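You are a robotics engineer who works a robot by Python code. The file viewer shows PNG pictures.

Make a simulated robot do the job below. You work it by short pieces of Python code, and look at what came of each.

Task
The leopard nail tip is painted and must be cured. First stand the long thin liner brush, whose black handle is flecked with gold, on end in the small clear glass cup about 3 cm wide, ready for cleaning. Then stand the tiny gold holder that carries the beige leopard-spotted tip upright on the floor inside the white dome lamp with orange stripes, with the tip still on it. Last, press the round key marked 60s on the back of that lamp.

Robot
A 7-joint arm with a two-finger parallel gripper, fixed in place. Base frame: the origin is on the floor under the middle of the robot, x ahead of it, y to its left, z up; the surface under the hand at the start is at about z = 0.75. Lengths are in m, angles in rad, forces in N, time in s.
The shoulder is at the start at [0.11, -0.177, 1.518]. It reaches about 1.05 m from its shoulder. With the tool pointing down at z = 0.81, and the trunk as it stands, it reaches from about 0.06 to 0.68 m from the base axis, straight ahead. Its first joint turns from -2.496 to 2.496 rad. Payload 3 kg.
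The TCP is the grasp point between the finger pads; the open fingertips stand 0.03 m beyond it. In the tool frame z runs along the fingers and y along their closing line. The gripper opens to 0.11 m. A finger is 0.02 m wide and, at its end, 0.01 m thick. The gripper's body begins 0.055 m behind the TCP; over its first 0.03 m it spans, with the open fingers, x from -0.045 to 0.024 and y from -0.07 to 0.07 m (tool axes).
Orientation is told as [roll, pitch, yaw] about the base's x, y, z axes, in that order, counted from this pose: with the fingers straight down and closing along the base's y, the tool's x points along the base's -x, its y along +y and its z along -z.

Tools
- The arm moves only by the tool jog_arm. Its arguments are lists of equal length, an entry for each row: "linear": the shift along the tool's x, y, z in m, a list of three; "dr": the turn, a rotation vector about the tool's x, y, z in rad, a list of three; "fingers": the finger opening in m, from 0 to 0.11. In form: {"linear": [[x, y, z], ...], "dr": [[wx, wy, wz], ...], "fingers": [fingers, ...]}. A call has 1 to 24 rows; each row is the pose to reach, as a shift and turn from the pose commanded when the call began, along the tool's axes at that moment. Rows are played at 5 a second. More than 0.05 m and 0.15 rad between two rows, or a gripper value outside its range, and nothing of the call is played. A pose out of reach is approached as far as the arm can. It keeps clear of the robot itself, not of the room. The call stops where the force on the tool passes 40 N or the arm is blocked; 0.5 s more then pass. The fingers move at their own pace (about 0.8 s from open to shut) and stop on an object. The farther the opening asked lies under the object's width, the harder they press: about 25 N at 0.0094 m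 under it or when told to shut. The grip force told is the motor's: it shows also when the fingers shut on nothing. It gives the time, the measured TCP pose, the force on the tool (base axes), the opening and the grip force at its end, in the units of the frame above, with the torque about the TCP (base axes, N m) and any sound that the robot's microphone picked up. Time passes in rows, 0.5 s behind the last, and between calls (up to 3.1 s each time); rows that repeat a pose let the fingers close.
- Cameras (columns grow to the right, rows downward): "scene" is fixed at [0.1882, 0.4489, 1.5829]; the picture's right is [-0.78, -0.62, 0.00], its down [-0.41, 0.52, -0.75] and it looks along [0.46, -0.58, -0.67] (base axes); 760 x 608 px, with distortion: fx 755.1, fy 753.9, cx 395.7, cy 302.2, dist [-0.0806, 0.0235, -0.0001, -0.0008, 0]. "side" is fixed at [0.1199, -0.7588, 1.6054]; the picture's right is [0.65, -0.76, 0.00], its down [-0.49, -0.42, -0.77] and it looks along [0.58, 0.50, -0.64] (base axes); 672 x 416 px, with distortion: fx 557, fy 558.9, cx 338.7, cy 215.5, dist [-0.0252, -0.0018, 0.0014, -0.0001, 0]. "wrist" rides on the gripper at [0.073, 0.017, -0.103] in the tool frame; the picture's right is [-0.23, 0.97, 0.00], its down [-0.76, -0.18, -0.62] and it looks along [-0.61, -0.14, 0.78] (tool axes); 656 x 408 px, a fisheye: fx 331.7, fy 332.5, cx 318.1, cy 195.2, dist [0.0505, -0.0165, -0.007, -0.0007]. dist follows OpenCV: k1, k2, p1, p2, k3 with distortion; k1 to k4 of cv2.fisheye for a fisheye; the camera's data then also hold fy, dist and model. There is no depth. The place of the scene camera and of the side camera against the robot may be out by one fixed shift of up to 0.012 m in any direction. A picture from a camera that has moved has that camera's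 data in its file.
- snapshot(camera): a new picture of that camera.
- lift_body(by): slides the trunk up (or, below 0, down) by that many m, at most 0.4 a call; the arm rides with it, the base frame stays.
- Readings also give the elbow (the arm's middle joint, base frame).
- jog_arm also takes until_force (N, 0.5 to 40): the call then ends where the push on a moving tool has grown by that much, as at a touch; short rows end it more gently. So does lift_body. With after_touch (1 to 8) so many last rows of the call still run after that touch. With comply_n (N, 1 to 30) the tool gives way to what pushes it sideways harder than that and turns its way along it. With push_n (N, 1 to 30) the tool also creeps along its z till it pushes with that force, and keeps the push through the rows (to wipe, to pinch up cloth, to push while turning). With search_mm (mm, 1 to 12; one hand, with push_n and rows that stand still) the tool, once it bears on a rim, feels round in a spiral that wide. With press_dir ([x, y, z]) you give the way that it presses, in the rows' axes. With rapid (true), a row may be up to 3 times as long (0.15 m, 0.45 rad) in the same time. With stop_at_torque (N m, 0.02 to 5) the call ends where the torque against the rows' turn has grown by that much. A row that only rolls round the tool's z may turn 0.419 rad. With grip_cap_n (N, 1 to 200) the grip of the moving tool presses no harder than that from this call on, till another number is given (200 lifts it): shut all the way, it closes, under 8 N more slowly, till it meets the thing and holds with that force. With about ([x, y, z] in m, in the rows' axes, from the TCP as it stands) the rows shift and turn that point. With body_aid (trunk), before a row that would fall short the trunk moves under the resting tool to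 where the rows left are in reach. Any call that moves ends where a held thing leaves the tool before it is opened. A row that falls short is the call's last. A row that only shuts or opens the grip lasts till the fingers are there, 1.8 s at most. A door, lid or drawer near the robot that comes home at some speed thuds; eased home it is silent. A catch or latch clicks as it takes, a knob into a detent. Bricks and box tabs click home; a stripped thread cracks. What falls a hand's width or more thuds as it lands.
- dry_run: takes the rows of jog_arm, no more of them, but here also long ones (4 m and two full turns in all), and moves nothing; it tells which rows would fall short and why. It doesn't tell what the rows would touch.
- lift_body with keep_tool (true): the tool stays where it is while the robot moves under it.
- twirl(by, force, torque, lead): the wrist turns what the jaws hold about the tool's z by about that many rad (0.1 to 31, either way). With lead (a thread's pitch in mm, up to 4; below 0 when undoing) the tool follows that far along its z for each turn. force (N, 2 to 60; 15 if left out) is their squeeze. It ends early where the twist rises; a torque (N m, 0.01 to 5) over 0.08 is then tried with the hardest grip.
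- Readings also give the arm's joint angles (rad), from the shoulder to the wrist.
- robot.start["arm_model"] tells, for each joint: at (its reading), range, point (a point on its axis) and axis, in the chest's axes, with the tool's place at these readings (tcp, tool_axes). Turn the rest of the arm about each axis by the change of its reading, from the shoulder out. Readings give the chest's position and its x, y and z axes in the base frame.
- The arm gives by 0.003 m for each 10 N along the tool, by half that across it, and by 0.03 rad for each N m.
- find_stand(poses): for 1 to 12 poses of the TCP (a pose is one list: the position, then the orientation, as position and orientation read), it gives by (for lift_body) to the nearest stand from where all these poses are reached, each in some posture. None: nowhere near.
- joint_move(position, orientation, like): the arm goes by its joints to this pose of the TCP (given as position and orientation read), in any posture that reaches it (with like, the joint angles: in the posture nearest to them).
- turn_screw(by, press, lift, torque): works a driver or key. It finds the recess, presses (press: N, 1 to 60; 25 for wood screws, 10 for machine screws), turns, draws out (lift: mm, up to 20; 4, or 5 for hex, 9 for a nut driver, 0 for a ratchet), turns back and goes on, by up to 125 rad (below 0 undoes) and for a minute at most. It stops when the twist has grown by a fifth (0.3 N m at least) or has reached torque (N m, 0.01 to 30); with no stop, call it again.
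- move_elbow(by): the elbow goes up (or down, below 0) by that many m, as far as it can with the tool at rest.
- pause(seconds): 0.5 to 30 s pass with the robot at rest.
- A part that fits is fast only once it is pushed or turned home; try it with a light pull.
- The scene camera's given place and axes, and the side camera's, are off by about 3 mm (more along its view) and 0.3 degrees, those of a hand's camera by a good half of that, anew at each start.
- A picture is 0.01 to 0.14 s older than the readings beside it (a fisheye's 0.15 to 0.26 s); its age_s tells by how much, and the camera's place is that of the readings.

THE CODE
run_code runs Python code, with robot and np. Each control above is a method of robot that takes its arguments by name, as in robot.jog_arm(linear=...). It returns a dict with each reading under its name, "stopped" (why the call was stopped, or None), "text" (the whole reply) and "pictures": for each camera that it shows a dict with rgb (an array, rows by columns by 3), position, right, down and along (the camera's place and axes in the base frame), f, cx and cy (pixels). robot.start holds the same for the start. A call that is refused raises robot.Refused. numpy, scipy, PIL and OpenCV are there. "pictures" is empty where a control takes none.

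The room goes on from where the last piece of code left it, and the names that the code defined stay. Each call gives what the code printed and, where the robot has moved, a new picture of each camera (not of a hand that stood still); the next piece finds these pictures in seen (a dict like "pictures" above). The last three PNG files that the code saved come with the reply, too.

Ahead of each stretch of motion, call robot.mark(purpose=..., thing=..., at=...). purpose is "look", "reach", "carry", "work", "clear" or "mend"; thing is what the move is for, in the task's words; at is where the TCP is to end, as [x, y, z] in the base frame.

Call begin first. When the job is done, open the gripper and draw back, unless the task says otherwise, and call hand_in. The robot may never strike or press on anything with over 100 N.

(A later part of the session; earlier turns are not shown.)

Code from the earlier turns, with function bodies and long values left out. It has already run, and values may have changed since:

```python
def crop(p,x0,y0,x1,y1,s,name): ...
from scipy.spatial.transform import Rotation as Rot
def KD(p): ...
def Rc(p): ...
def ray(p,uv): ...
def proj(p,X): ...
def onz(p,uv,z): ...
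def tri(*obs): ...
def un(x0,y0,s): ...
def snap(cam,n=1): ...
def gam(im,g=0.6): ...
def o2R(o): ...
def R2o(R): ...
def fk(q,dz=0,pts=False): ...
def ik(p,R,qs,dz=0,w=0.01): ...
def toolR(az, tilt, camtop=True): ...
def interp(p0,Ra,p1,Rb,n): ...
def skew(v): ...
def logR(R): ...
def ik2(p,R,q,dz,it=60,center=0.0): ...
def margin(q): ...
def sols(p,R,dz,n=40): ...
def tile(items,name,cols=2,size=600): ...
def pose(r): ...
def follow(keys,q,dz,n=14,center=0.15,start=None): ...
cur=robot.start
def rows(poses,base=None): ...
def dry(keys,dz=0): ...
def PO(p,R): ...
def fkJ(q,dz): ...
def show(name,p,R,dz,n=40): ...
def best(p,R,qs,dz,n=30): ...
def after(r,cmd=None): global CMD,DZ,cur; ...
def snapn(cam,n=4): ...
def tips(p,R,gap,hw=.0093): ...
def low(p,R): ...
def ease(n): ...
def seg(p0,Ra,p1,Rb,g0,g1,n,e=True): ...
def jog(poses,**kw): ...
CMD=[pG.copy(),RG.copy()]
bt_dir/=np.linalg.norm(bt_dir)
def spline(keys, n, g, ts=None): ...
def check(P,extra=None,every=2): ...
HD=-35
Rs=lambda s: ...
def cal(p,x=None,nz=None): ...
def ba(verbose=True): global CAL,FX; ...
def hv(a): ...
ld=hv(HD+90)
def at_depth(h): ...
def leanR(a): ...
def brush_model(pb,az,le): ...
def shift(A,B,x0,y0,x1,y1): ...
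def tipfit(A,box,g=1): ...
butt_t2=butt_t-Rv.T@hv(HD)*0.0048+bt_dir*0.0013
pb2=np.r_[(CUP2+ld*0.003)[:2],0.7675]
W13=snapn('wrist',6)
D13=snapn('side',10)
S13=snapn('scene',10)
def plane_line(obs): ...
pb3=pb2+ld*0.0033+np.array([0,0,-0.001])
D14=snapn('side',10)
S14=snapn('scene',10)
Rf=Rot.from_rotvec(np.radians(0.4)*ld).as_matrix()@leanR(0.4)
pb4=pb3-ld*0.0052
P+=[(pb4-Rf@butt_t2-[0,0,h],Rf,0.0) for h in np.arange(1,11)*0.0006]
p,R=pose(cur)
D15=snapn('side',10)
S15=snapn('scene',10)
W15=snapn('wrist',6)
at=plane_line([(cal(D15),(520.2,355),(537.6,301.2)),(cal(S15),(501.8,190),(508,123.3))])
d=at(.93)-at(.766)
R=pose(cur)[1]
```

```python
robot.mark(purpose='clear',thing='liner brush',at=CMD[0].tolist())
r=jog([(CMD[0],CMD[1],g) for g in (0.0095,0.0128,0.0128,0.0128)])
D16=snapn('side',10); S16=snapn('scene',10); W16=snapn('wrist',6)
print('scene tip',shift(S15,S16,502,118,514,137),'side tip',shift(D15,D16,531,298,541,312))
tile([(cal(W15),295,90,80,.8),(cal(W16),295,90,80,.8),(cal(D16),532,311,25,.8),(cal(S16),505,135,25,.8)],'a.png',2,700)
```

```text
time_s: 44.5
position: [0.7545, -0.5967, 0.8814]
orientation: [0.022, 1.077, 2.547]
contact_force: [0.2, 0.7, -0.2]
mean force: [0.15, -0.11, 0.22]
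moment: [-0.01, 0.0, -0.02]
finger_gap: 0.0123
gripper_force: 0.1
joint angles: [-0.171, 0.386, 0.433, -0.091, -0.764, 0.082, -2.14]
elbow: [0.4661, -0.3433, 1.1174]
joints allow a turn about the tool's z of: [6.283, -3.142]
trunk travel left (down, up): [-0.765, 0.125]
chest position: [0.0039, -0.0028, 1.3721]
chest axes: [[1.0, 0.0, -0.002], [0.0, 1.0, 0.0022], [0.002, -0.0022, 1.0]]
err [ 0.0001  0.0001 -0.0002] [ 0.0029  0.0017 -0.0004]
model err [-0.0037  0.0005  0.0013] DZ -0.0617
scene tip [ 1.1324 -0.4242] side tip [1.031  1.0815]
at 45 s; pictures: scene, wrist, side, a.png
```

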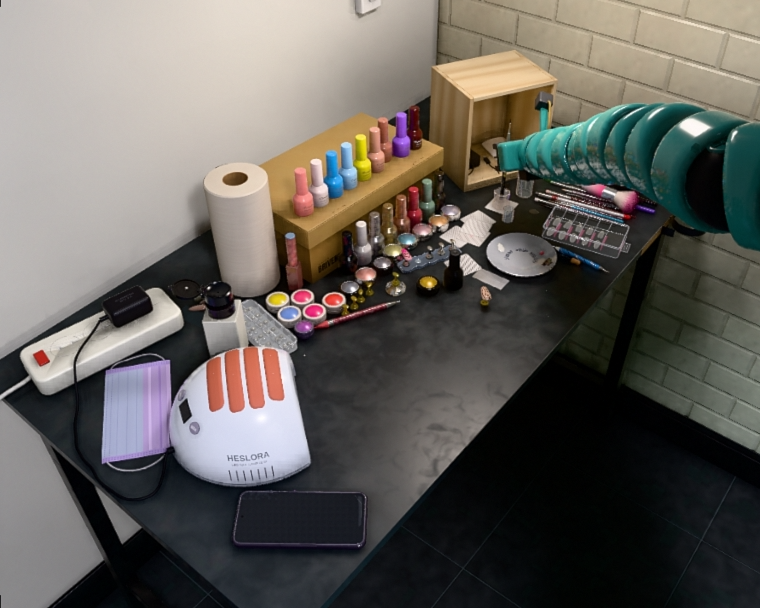

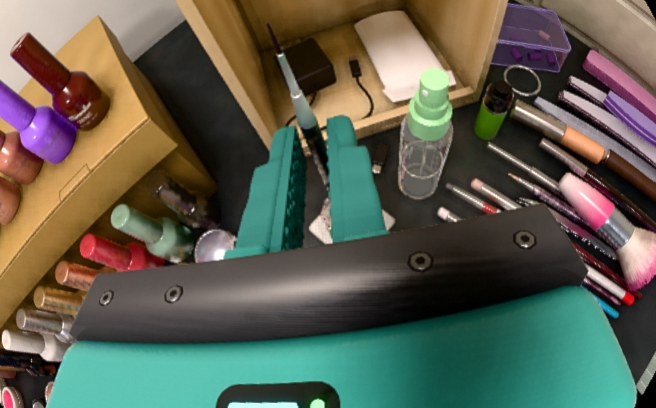

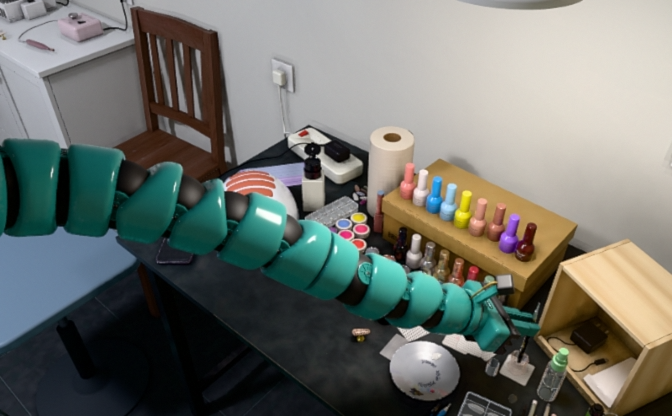

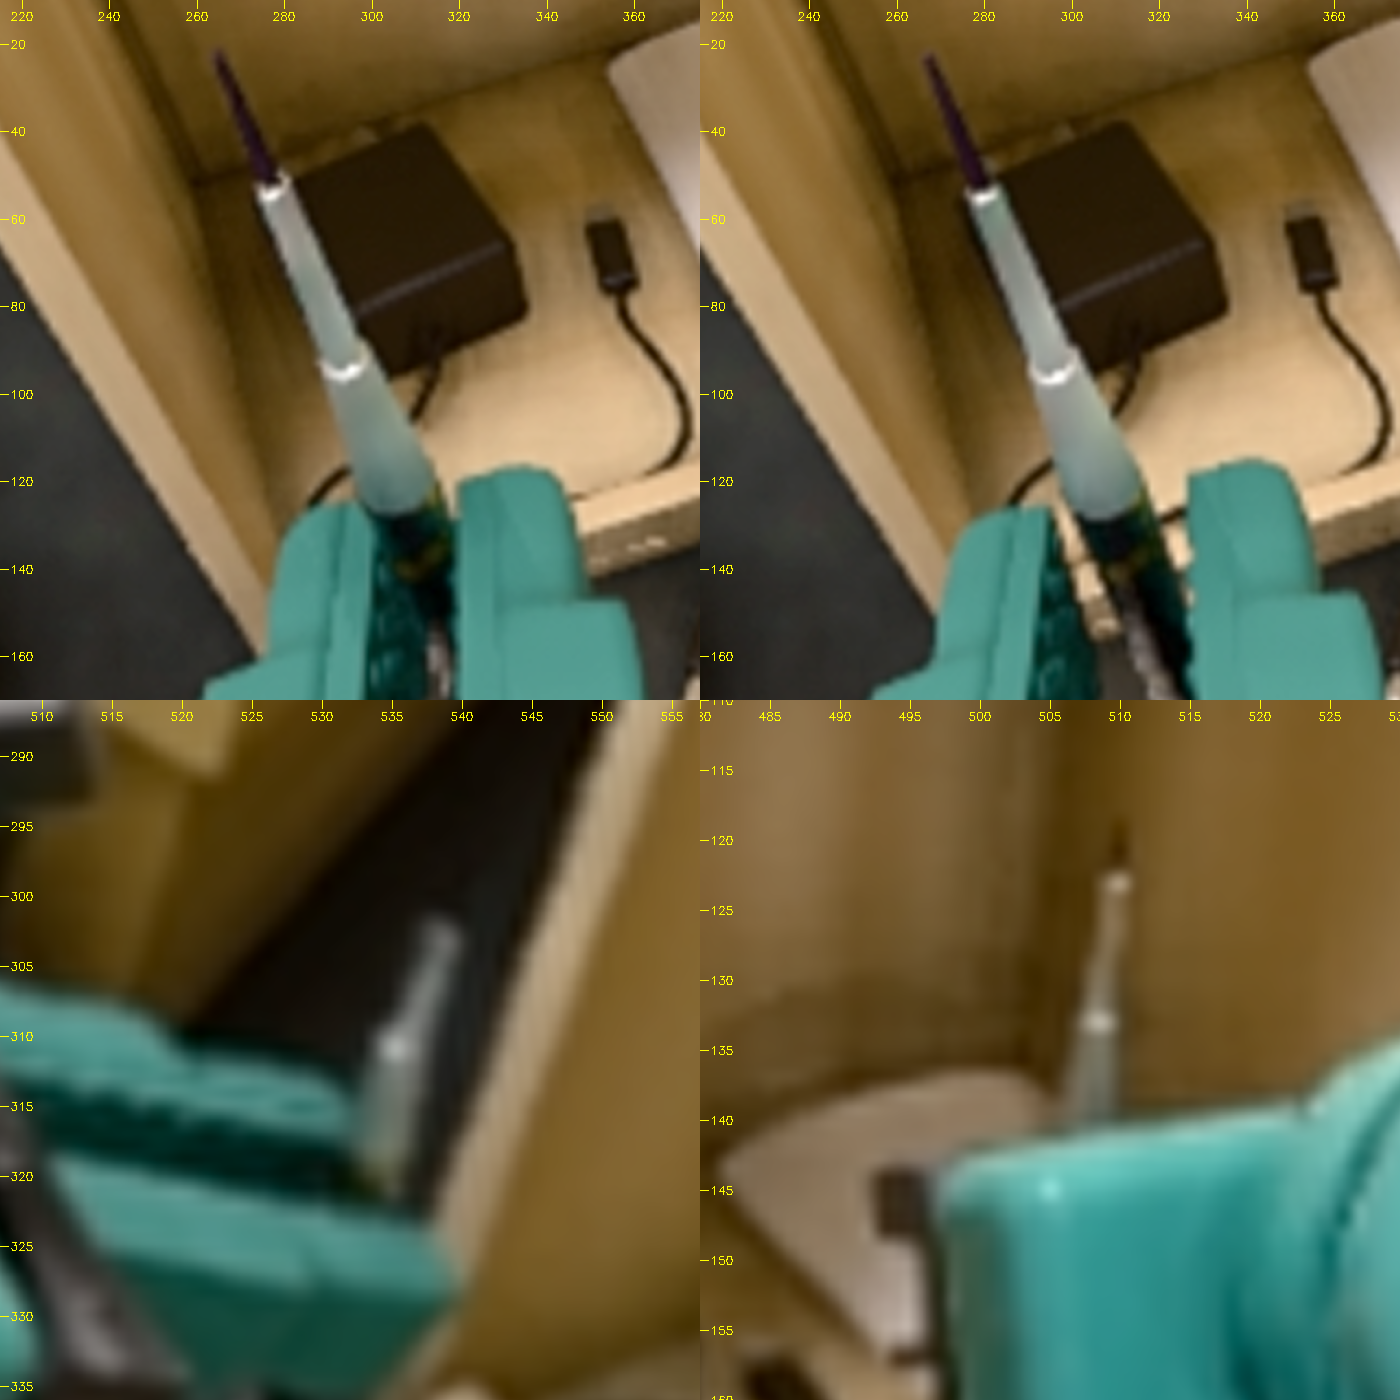

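```python
r=jog([(CMD[0],CMD[1],g) for g in (0.016,0.020,0.025,0.030,0.034)])
D17=snapn('side',10); S17=snapn('scene',10); W17=snapn('wrist',6)
print('scene tip',shift(S16,S17,503,118,515,137),'side tip',shift(D16,D17,533,298,542,312))
tile([(cal(W17),310,130,120,.8),(cal(S17),505,160,50,.8)],'a.png',2,700)
```

```text
time_s: 46.0
position: [0.7538, -0.5967, 0.8831]
orientation: [0.02, 1.072, 2.546]
contact_force: [0.4, 0.7, -0.4]
mean force: [-0.16, -0.12, 0.2]
moment: [0.01, 0.0, 0.01]
finger_gap: 0.0341
gripper_force: 0.1
joint angles: [-0.171, 0.389, 0.435, -0.094, -0.773, 0.084, -2.143]
elbow: [0.4645, -0.3423, 1.1203]
joints allow a turn about the tool's z of: [6.283, -3.142]
trunk travel left (down, up): [-0.765, 0.125]
chest position: [0.0039, -0.0028, 1.3721]
chest axes: [[1.0, 0.0, -0.002], [0.0, 1.0, 0.0022], [0.002, -0.0022, 1.0]]
err [-0.0006  0.0001  0.0015] [0.0064 0.0053 0.0004]
model err [-0.0033  0.0007  0.0001] DZ -0.0617
scene tip [1.6135 0.1796] side tip [1.192  0.9939]
at 46 s; pictures: scene, wrist, side, a.png
```

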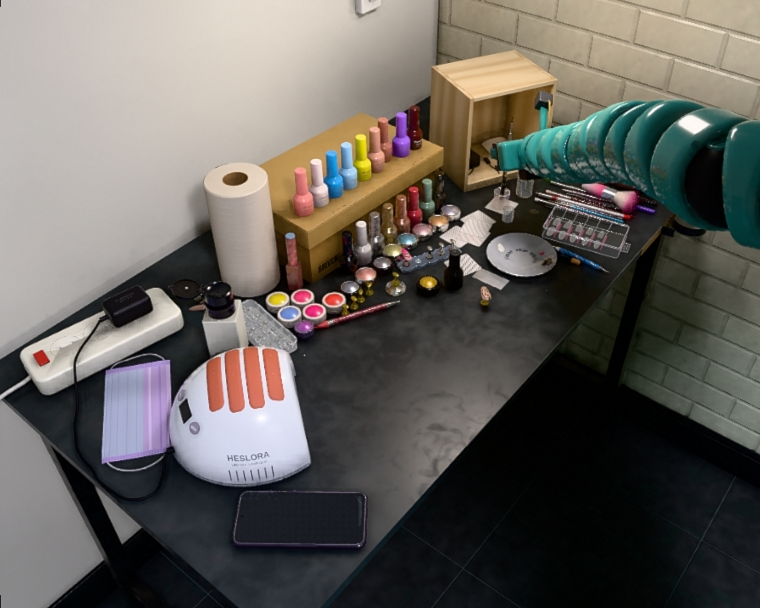

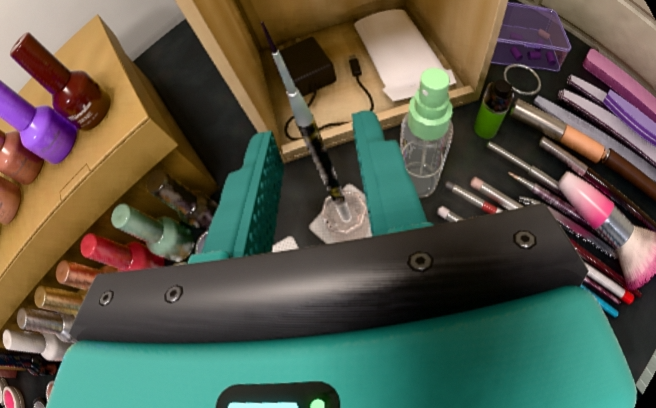

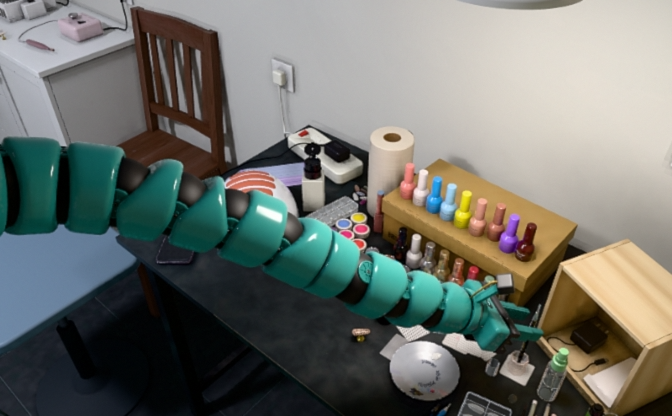

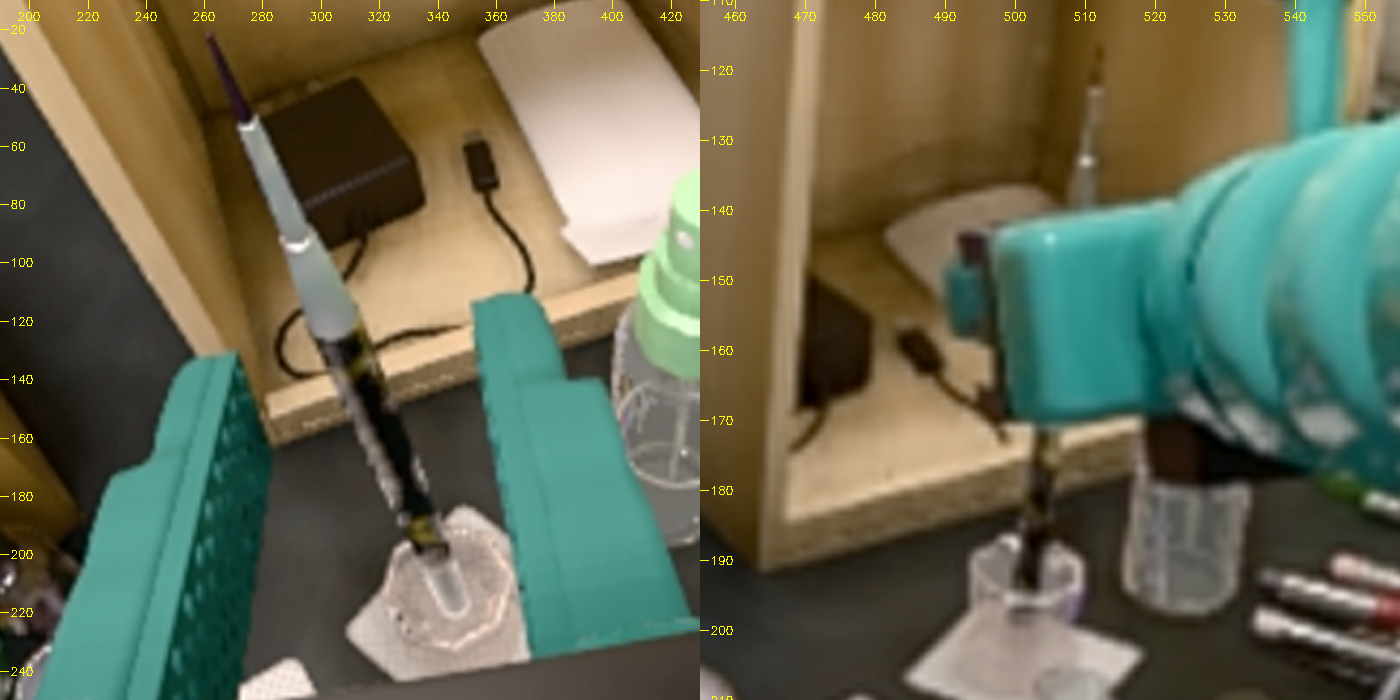

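```python
def tippx(p):
    im=p['rgb'].astype(float); x0,y0,x1,y1=240,0,300,50
    c=im[y0:y1,x0:x1]; m=((c[...,2]-c[...,1])>2)&(c.sum(2)<170)
    ys,xs=np.nonzero(m)
    return (round(xs.mean()+x0,2),round(ys.mean()+y0,2),len(xs)) if len(xs) else None
for nm,w in [('15',W15),('16',W16),('17',W17)]: print(nm,tippx(w))
Ws=[]
w=snapn('wrist',3); s=snapn('scene',4); print('now',tippx(w),shift(S15,s,503,118,516,137))
for i in range(5):
    r=robot.pause(seconds=0.55+0.07*i); w=snapn('wrist',3); s=snapn('scene',4); Ws.append(w)
    print(r['time_s'],tippx(w),shift(S15,s,503,118,516,137))
tile([(w,285,60,45,.8) for w in Ws],'a.png',3,400)
```

```text
15 (np.float64(273.64), np.float64(44.57), 28)
16 (np.float64(275.06), np.float64(42.85), 33)
17 (np.float64(270.81), np.float64(43.56), 36)
now (np.float64(271.12), np.float64(44.18), 33) [ 2.843  -0.1476]
46.7 None [ 4.0264 -1.1632]
Traceback (most recent call last):
  File "code40", line 11, in <module>
    print(r['time_s'],tippx(w),shift(S15,s,503,118,516,137))
                               ~~~~~^^^^^^^^^^^^^^^^^^^^^^^
  File "code30", line 5, in shift
    M=np.eye(2,3,dtype=np.float32); cv2.findTransformECC(a,b,M,cv2.MOTION_TRANSLATION,(3,100,1e-6),None,3); return M[:,2]
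                                    ~~~~~~~~~~~~~~~~~~~~^^^^^^^^^^^^^^^^^^^^^^^^^^^^^^^^^^^^^^^^^^^^^^^^^^
cv2.error: OpenCV(4.12.0) /io/opencv/modules/video/src/ecc.cpp:589: error: (-7:Iterations do not converge) The algorithm stopped before its convergence. The correlation is going to be minimized. Images may be uncorrelated or non-overlapped in function 'findTransformECC'
at 47 s; pictures: scene, wrist, side
```

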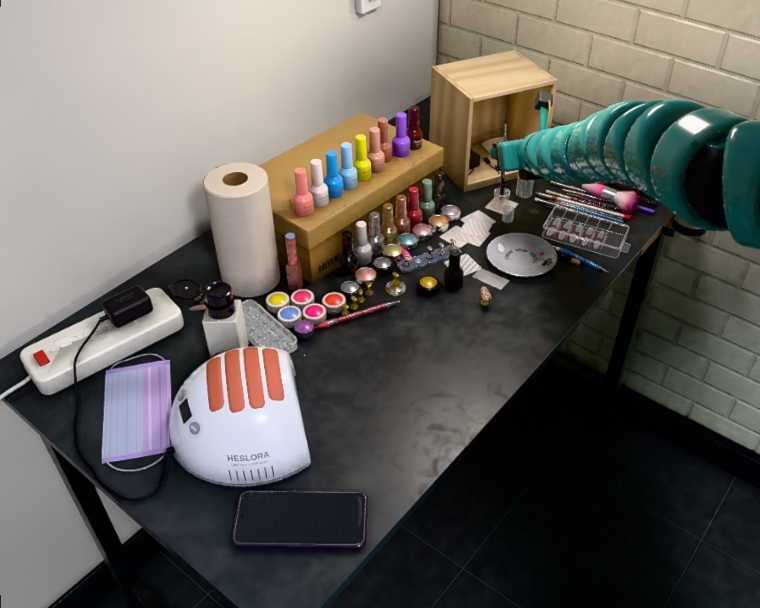

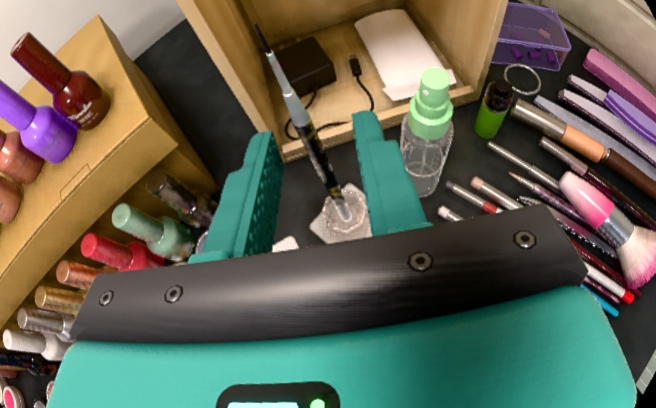

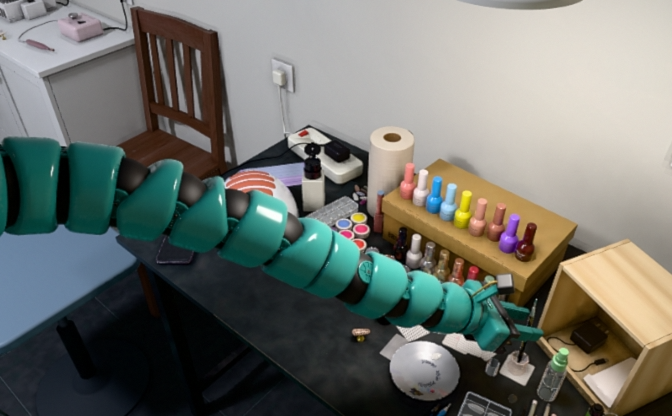

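```python
robot.mark(purpose='mend',thing='liner brush',at=CMD[0].tolist())
r=jog([(CMD[0],CMD[1],0.0)])
D18=snapn('side',10); S18=snapn('scene',10); W18=snapn('wrist',6)
tile([(cal(W18),310,130,120,.8),(cal(S18),505,160,50,.8),(cal(D18),525,330,45,.8),(Ws[-1],310,130,120,.8)],'a.png',2,700)
```

```text
time_s: 49.4
position: [0.7543, -0.597, 0.8829]
orientation: [0.022, 1.074, 2.547]
contact_force: [-0.3, -0.2, -0.1]
mean force: [0.12, -0.22, 0.2]
moment: [-0.02, -0.01, 0.0]
finger_gap: 0.0064
gripper_force: 21.4
joint angles: [-0.169, 0.387, 0.431, -0.093, -0.771, 0.082, -2.14]
elbow: [0.4673, -0.343, 1.1171]
joints allow a turn about the tool's z of: [6.283, -3.142]
trunk travel left (down, up): [-0.765, 0.125]
chest position: [0.0038, -0.0028, 1.3721]
chest axes: [[1.0, 0.0, -0.002], [0.0, 1.0, 0.0022], [0.002, -0.0022, 1.0]]
err [-0.0001 -0.0002  0.0013] [ 0.0045  0.0042 -0.0004]
model err [-0.0041  0.0028 -0.0033] DZ -0.0617
at 49 s; pictures: scene, wrist, side, a.png
```

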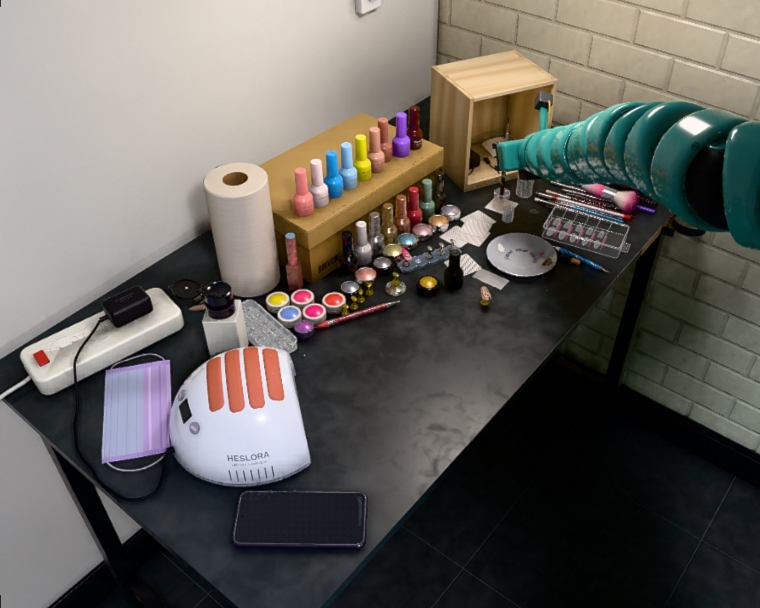

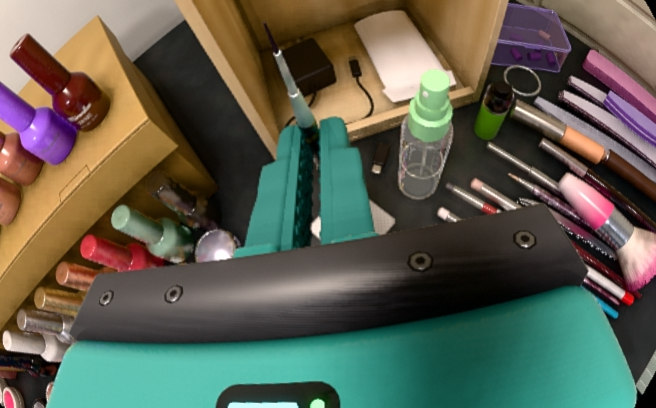

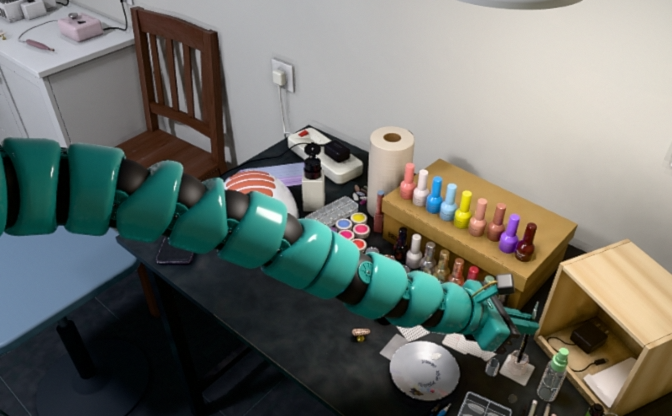

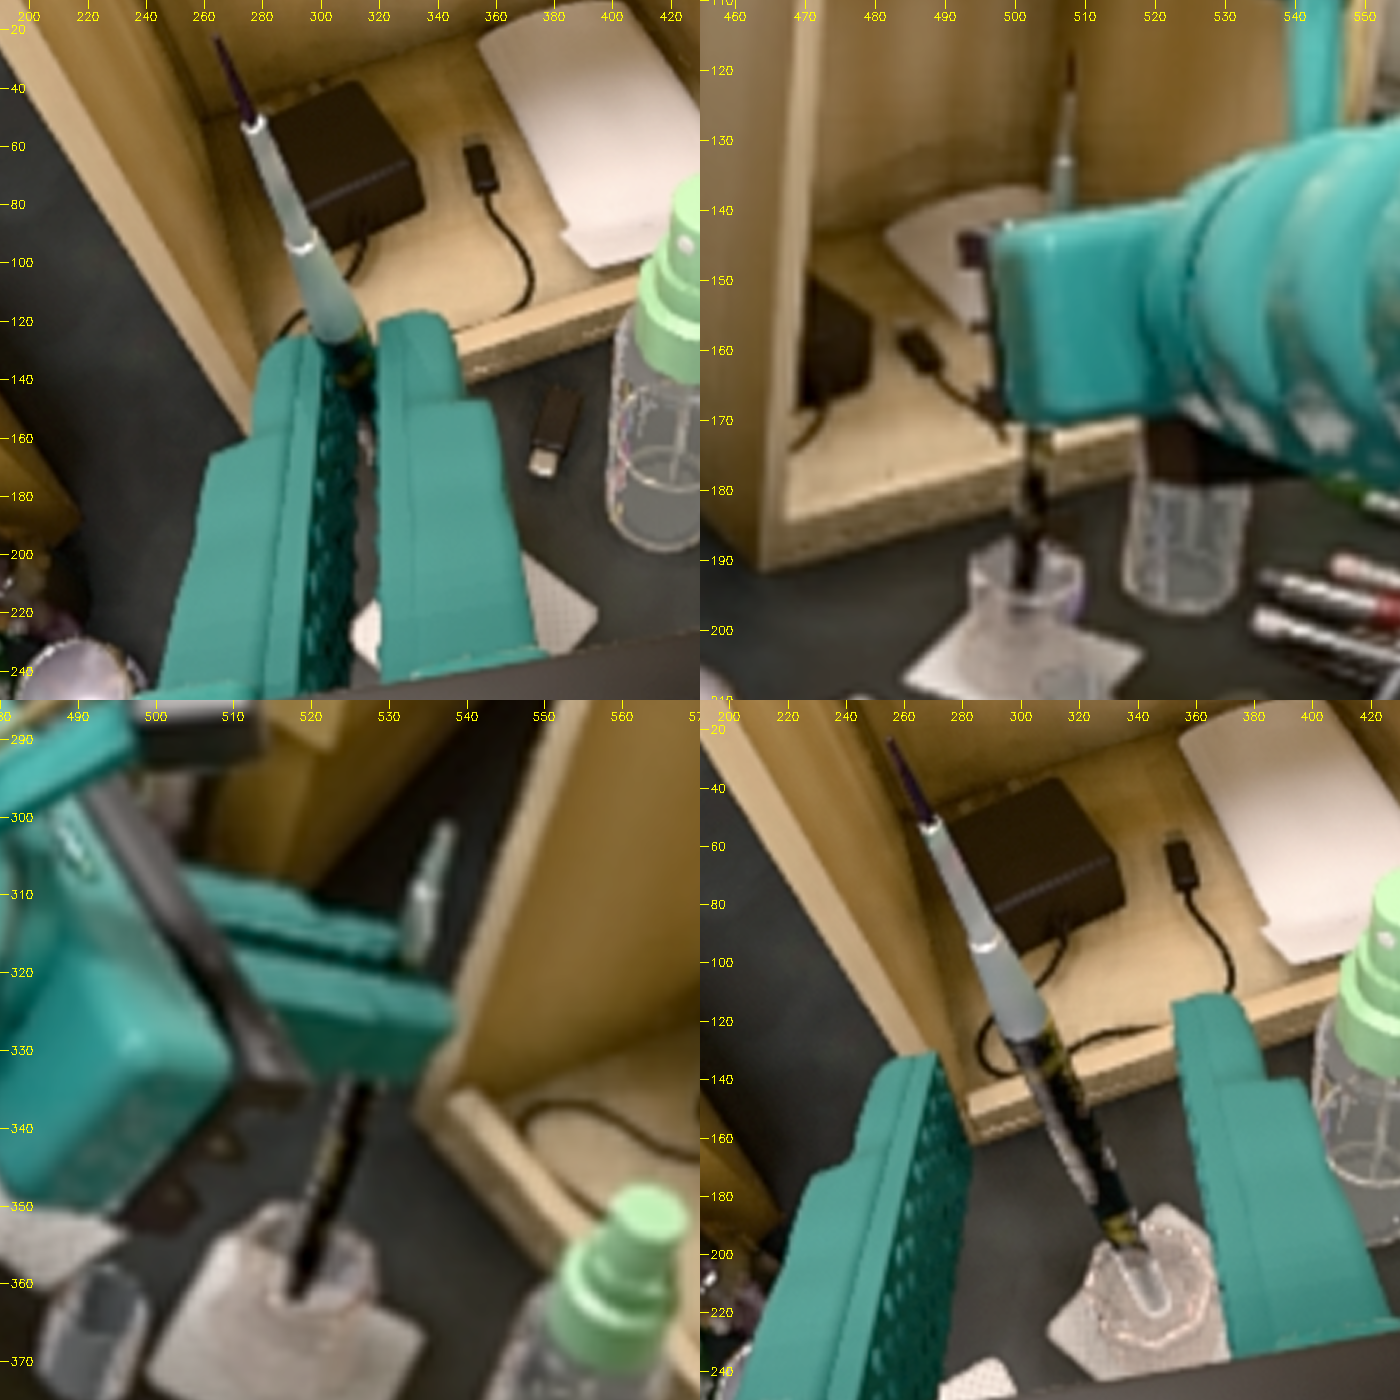

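```python
pc=pb4-Rf@butt_t2; pc[2]=0.8823; CMD=[pc.copy(),Rf.copy()]
b0=pc+Rf@butt_t2; print(b0,shift(W15,W18,262,20,300,95))
Rb=Rot.from_rotvec(np.radians(0.4)*ld).as_matrix()@leanR(4.6)
b1=b0+ld*0.0053+np.array([0,0,0.0018])
P=[]
for s,zs in zip([0.03,0.2,0.5,0.8,0.95,1],[.7,1,1,1,1,1]):
    R=Rot.from_rotvec(logR(Rb@Rf.T)*min(1,s*1.3)).as_matrix()@Rf
    b=b0+(b1-b0)*np.array([s,s,zs]); P.append((b-R@butt_t2,R,0.0))
P+=[(b1-Rb@butt_t2-[0,0,h],Rb,0.0) for h in np.arange(1,10)*0.0005]
r=jog(P,until_force=1.3)
p,R=pose(cur); print('butt',p+R@butt_t2)
D19=snapn('side',10); S19=snapn('scene',10); W19=snapn('wrist',6)
print('cup scene',shift(S18,S19,504,186,514,200),'side',shift(D18,D19,523,351,531,363))
tile([(cal(D18),519,360,20,1.0),(cal(D19),519,360,20,1.0),(cal(S18),502,196,20,.9),(cal(S19),502,196,20,.9)],'a.png',2,700)
```

```text
[ 0.7722 -0.6092  0.7637] [-0.456  -0.1927]
time_s: 52.1
position: [0.7627, -0.5844, 0.8818]
orientation: [0.17, 1.072, 2.685]
contact_force: [-0.2, 0.5, 0.3]
moment: [-0.07, 0.03, 0.0]
finger_gap: 0.0064
gripper_force: 20.8
joint angles: [-0.218, 0.367, 0.429, -0.068, -0.763, 0.052, -2.136]
elbow: [0.4666, -0.3283, 1.1067]
joints allow a turn about the tool's z of: [6.283, -3.142]
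trunk travel left (down, up): [-0.765, 0.125]
chest position: [0.0038, -0.0027, 1.3721]
chest axes: [[1.0, 0.0, -0.0019], [0.0, 1.0, 0.0021], [0.0019, -0.0021, 1.0]]
stopped in row 11: the force on the tool changed by as much as was asked; the commanded pose now lies on the row's line, as far along as the tool got
err [-0.0003  0.0003  0.0026] [-0.0023 -0.002   0.0043]
model err [-0.0022  0.0024  0.0003] DZ -0.0617
butt [ 0.7752 -0.6048  0.7636]
cup scene [-0.5947 -0.1613] side [ 0.0918 -0.581 ]
at 52 s; pictures: scene, wrist, side, a.png
```

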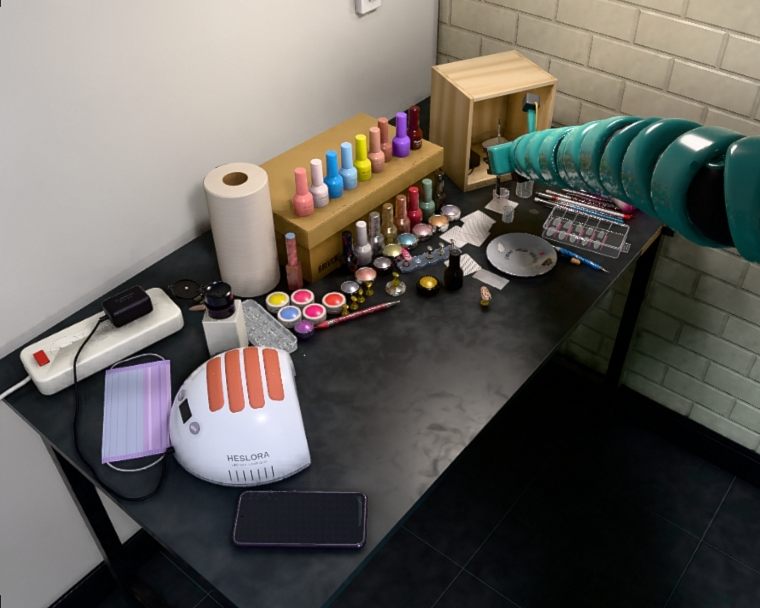

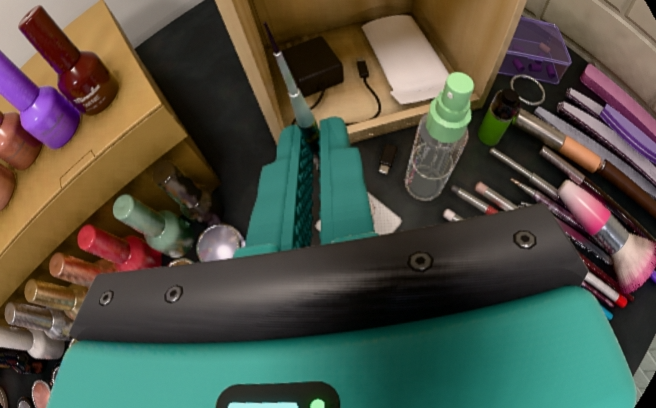

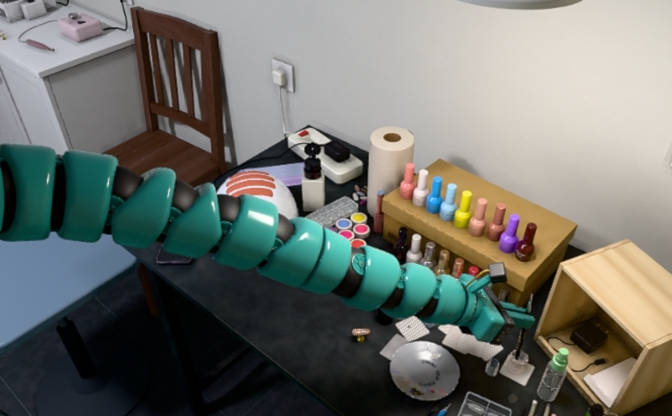

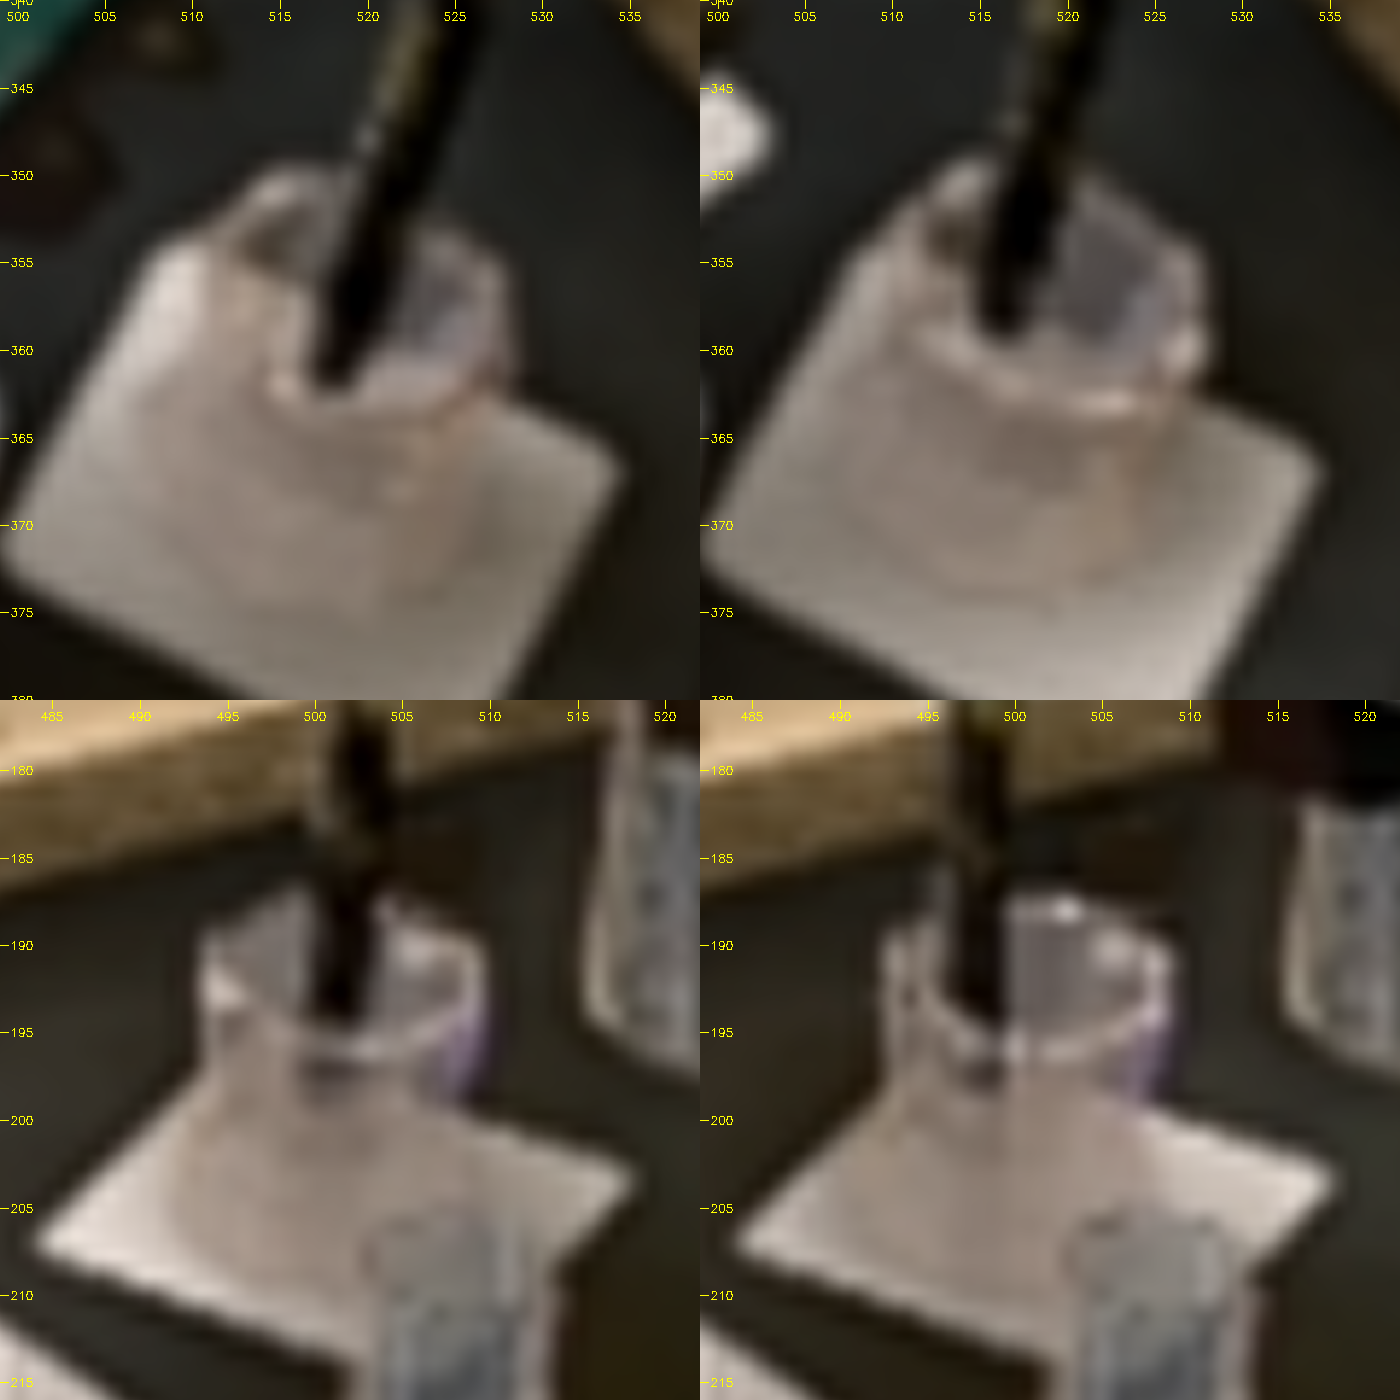

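```python
robot.mark(purpose='clear',thing='liner brush',at=CMD[0].tolist())
r=jog([(CMD[0],CMD[1],g) for g in (0.0095,0.0128,0.016,0.0195,0.023,0.023,0.023)])
D20=snapn('side',10); S20=snapn('scene',10); W20=snapn('wrist',6)
r=robot.pause(seconds=1.3); D21=snapn('side',10); S21=snapn('scene',10); W21=snapn('wrist',6)
def sh(*a):
    try: return shift(*a)
    except Exception as e: return 'lost'
print('release: scene tip',sh(S19,S20,490,117,506,138),'side tip',sh(D19,D20,528,290,540,308))
print('after: scene tip',sh(S20,S21,490,117,506,138),'side tip',sh(D20,D21,528,290,540,308))
tile([(cal(W19),310,130,120,.8),(cal(W20),310,130,120,.8),(cal(W21),310,130,120,.8),(cal(S19),500,135,25,.8),(cal(S20),500,135,25,.8),(cal(S21),500,135,25,.8)],'a.png',3,500)
```

```text
time_s: 53.9
position: [0.7629, -0.5847, 0.8823]
orientation: [0.169, 1.067, 2.683]
contact_force: [0.7, -0.1, -0.5]
mean force: [-0.26, 0.1, 0.19]
moment: [-0.01, 0.02, -0.02]
finger_gap: 0.0233
gripper_force: 0.0
joint angles: [-0.215, 0.37, 0.429, -0.072, -0.77, 0.052, -2.14]
elbow: [0.4677, -0.3286, 1.1087]
joints allow a turn about the tool's z of: [6.283, -3.142]
trunk travel left (down, up): [-0.765, 0.125]
chest position: [0.0039, -0.0028, 1.3721]
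chest axes: [[1.0, 0.0, -0.002], [0.0, 1.0, 0.0022], [0.002, -0.0022, 1.0]]
err [ 0.0002 -0.0003  0.0005] [ 0.0026  0.0043 -0.0011]
model err [-0.0049  0.0021 -0.0029] DZ -0.0617
release: scene tip [-4.7167  1.0683] side tip [-2.9718  4.0661]
after: scene tip [-0.158  -0.1129] side tip [-0.0258  0.4418]
at 55 s; pictures: scene, wrist, side, a.png
```

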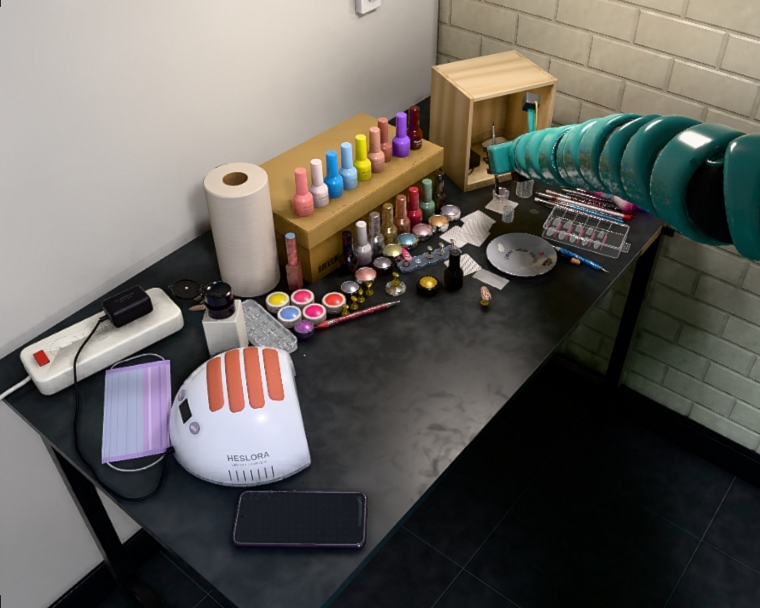

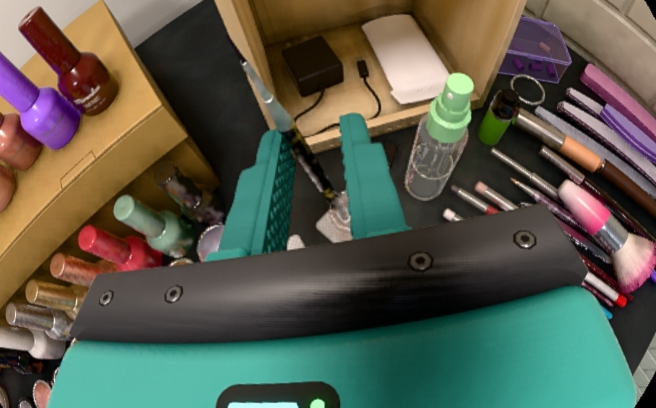

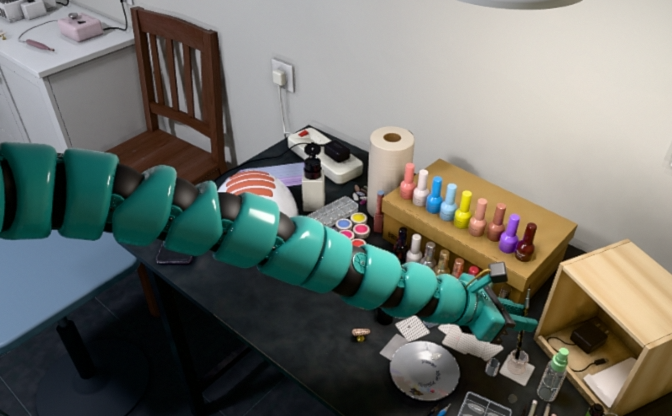

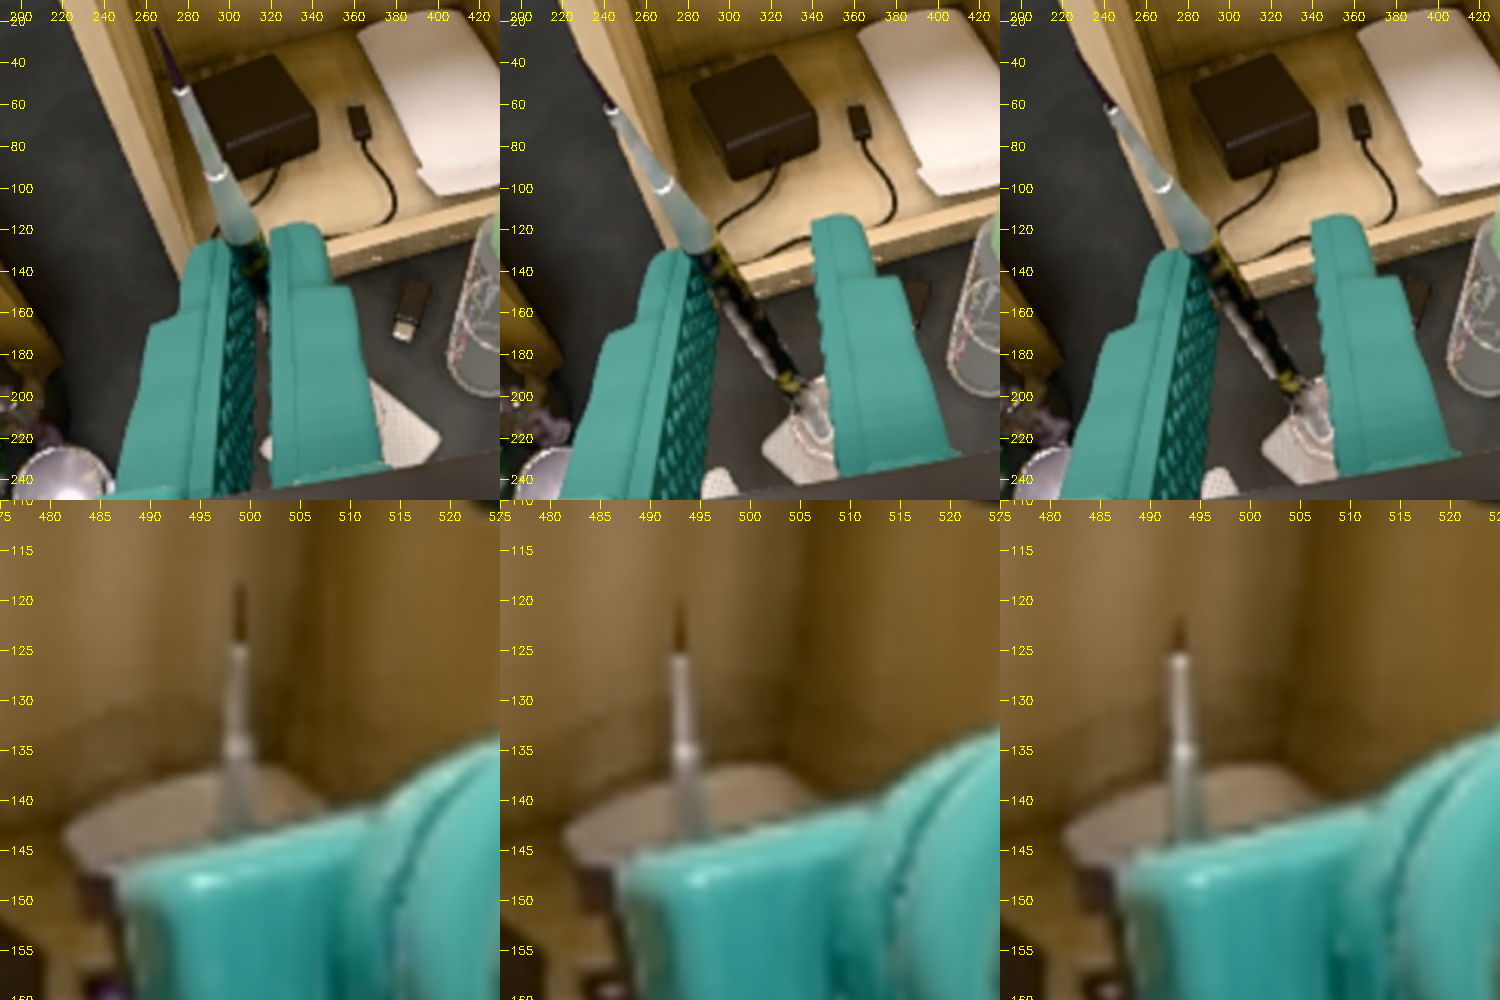

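```python
print('cup scene',sh(S19,S21,502,186,514,200),'side',sh(D19,D21,522,351,531,363))
tile([(cal(D19),518,355,14,.8),(cal(D21),518,355,14,.8),(cal(W21),345,212,25,.9),(cal(S19),499,190,14,.7),(cal(S21),499,190,14,.7),(cal(W17),345,212,25,.9)],'a.png',3,520)
at=plane_line([(cal(D21),(517.3,352),(529,291)),(cal(S21),(497.3,190),(493,125.7))])
print(at(.764),at(.782),at(.93))
```

```text
cup scene [-0.2491 -0.0354] side [ 0.3206 -0.5874]
[ 0.774  -0.6055  0.764 ] [ 0.7756 -0.6034  0.782 ] [ 0.7894 -0.5866  0.93  ]
at 55 s; pictures: a.png
```

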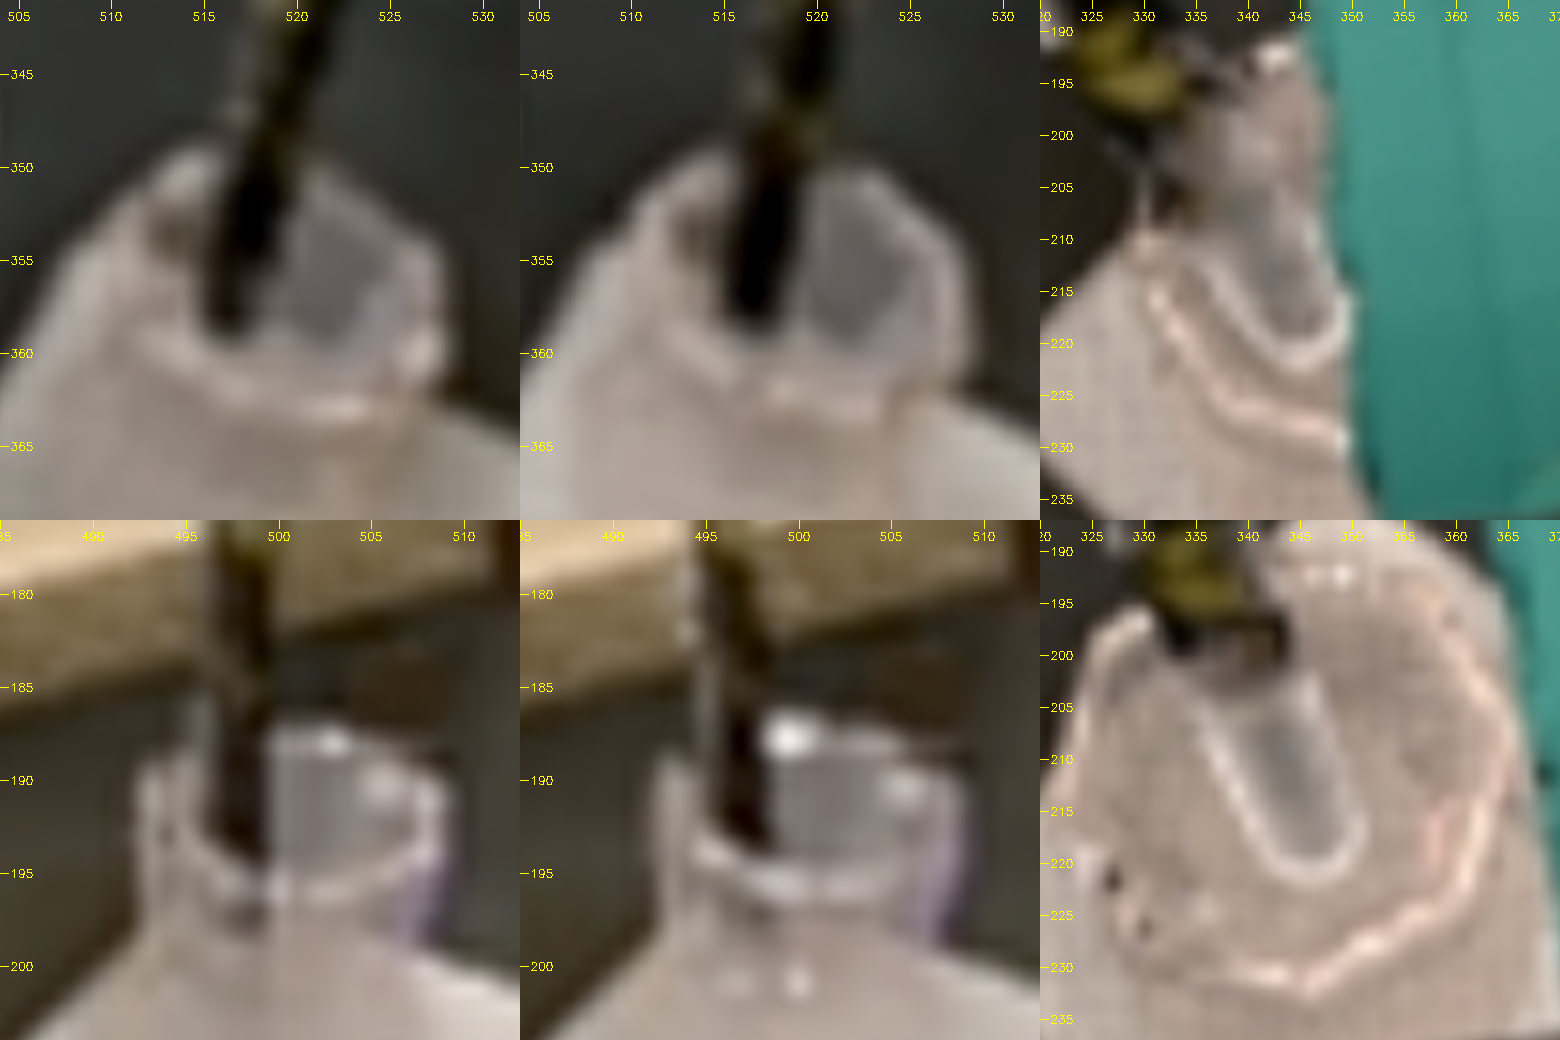

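```python
r=jog([(CMD[0],CMD[1],g) for g in (0.0262,0.0294,0.0326,0.0358,0.039,0.039)])
D22=snapn('side',10); S22=snapn('scene',10); W22=snapn('wrist',6)
tile([(cal(W21),300,130,120,.8),(cal(W22),300,130,120,.8),(cal(S22),499,190,14,.7),(cal(S22),490,135,25,.8)],'a.png',2,650)
```

```text
time_s: 56.8
position: [0.7626, -0.5845, 0.8819]
orientation: [0.167, 1.066, 2.683]
contact_force: [0.8, 0.6, -0.4]
mean force: [-0.07, -0.2, 0.0]
moment: [0.03, -0.02, 0.04]
finger_gap: 0.0394
gripper_force: 0.0
joint angles: [-0.209, 0.37, 0.426, -0.07, -0.771, 0.052, -2.138]
elbow: [0.4667, -0.3267, 1.1045]
joints allow a turn about the tool's z of: [6.283, -3.142]
trunk travel left (down, up): [-0.765, 0.125]
chest position: [0.0039, -0.0027, 1.3721]
chest axes: [[1.0, 0.0, -0.002], [0.0, 1.0, 0.0021], [0.002, -0.0021, 1.0]]
err [-0.0001 -0.0001  0.0001] [0.0039 0.0047 0.0006]
model err [-0.0024  0.0014 -0.0003] DZ -0.0617
at 57 s; pictures: scene, wrist, side, a.png
```

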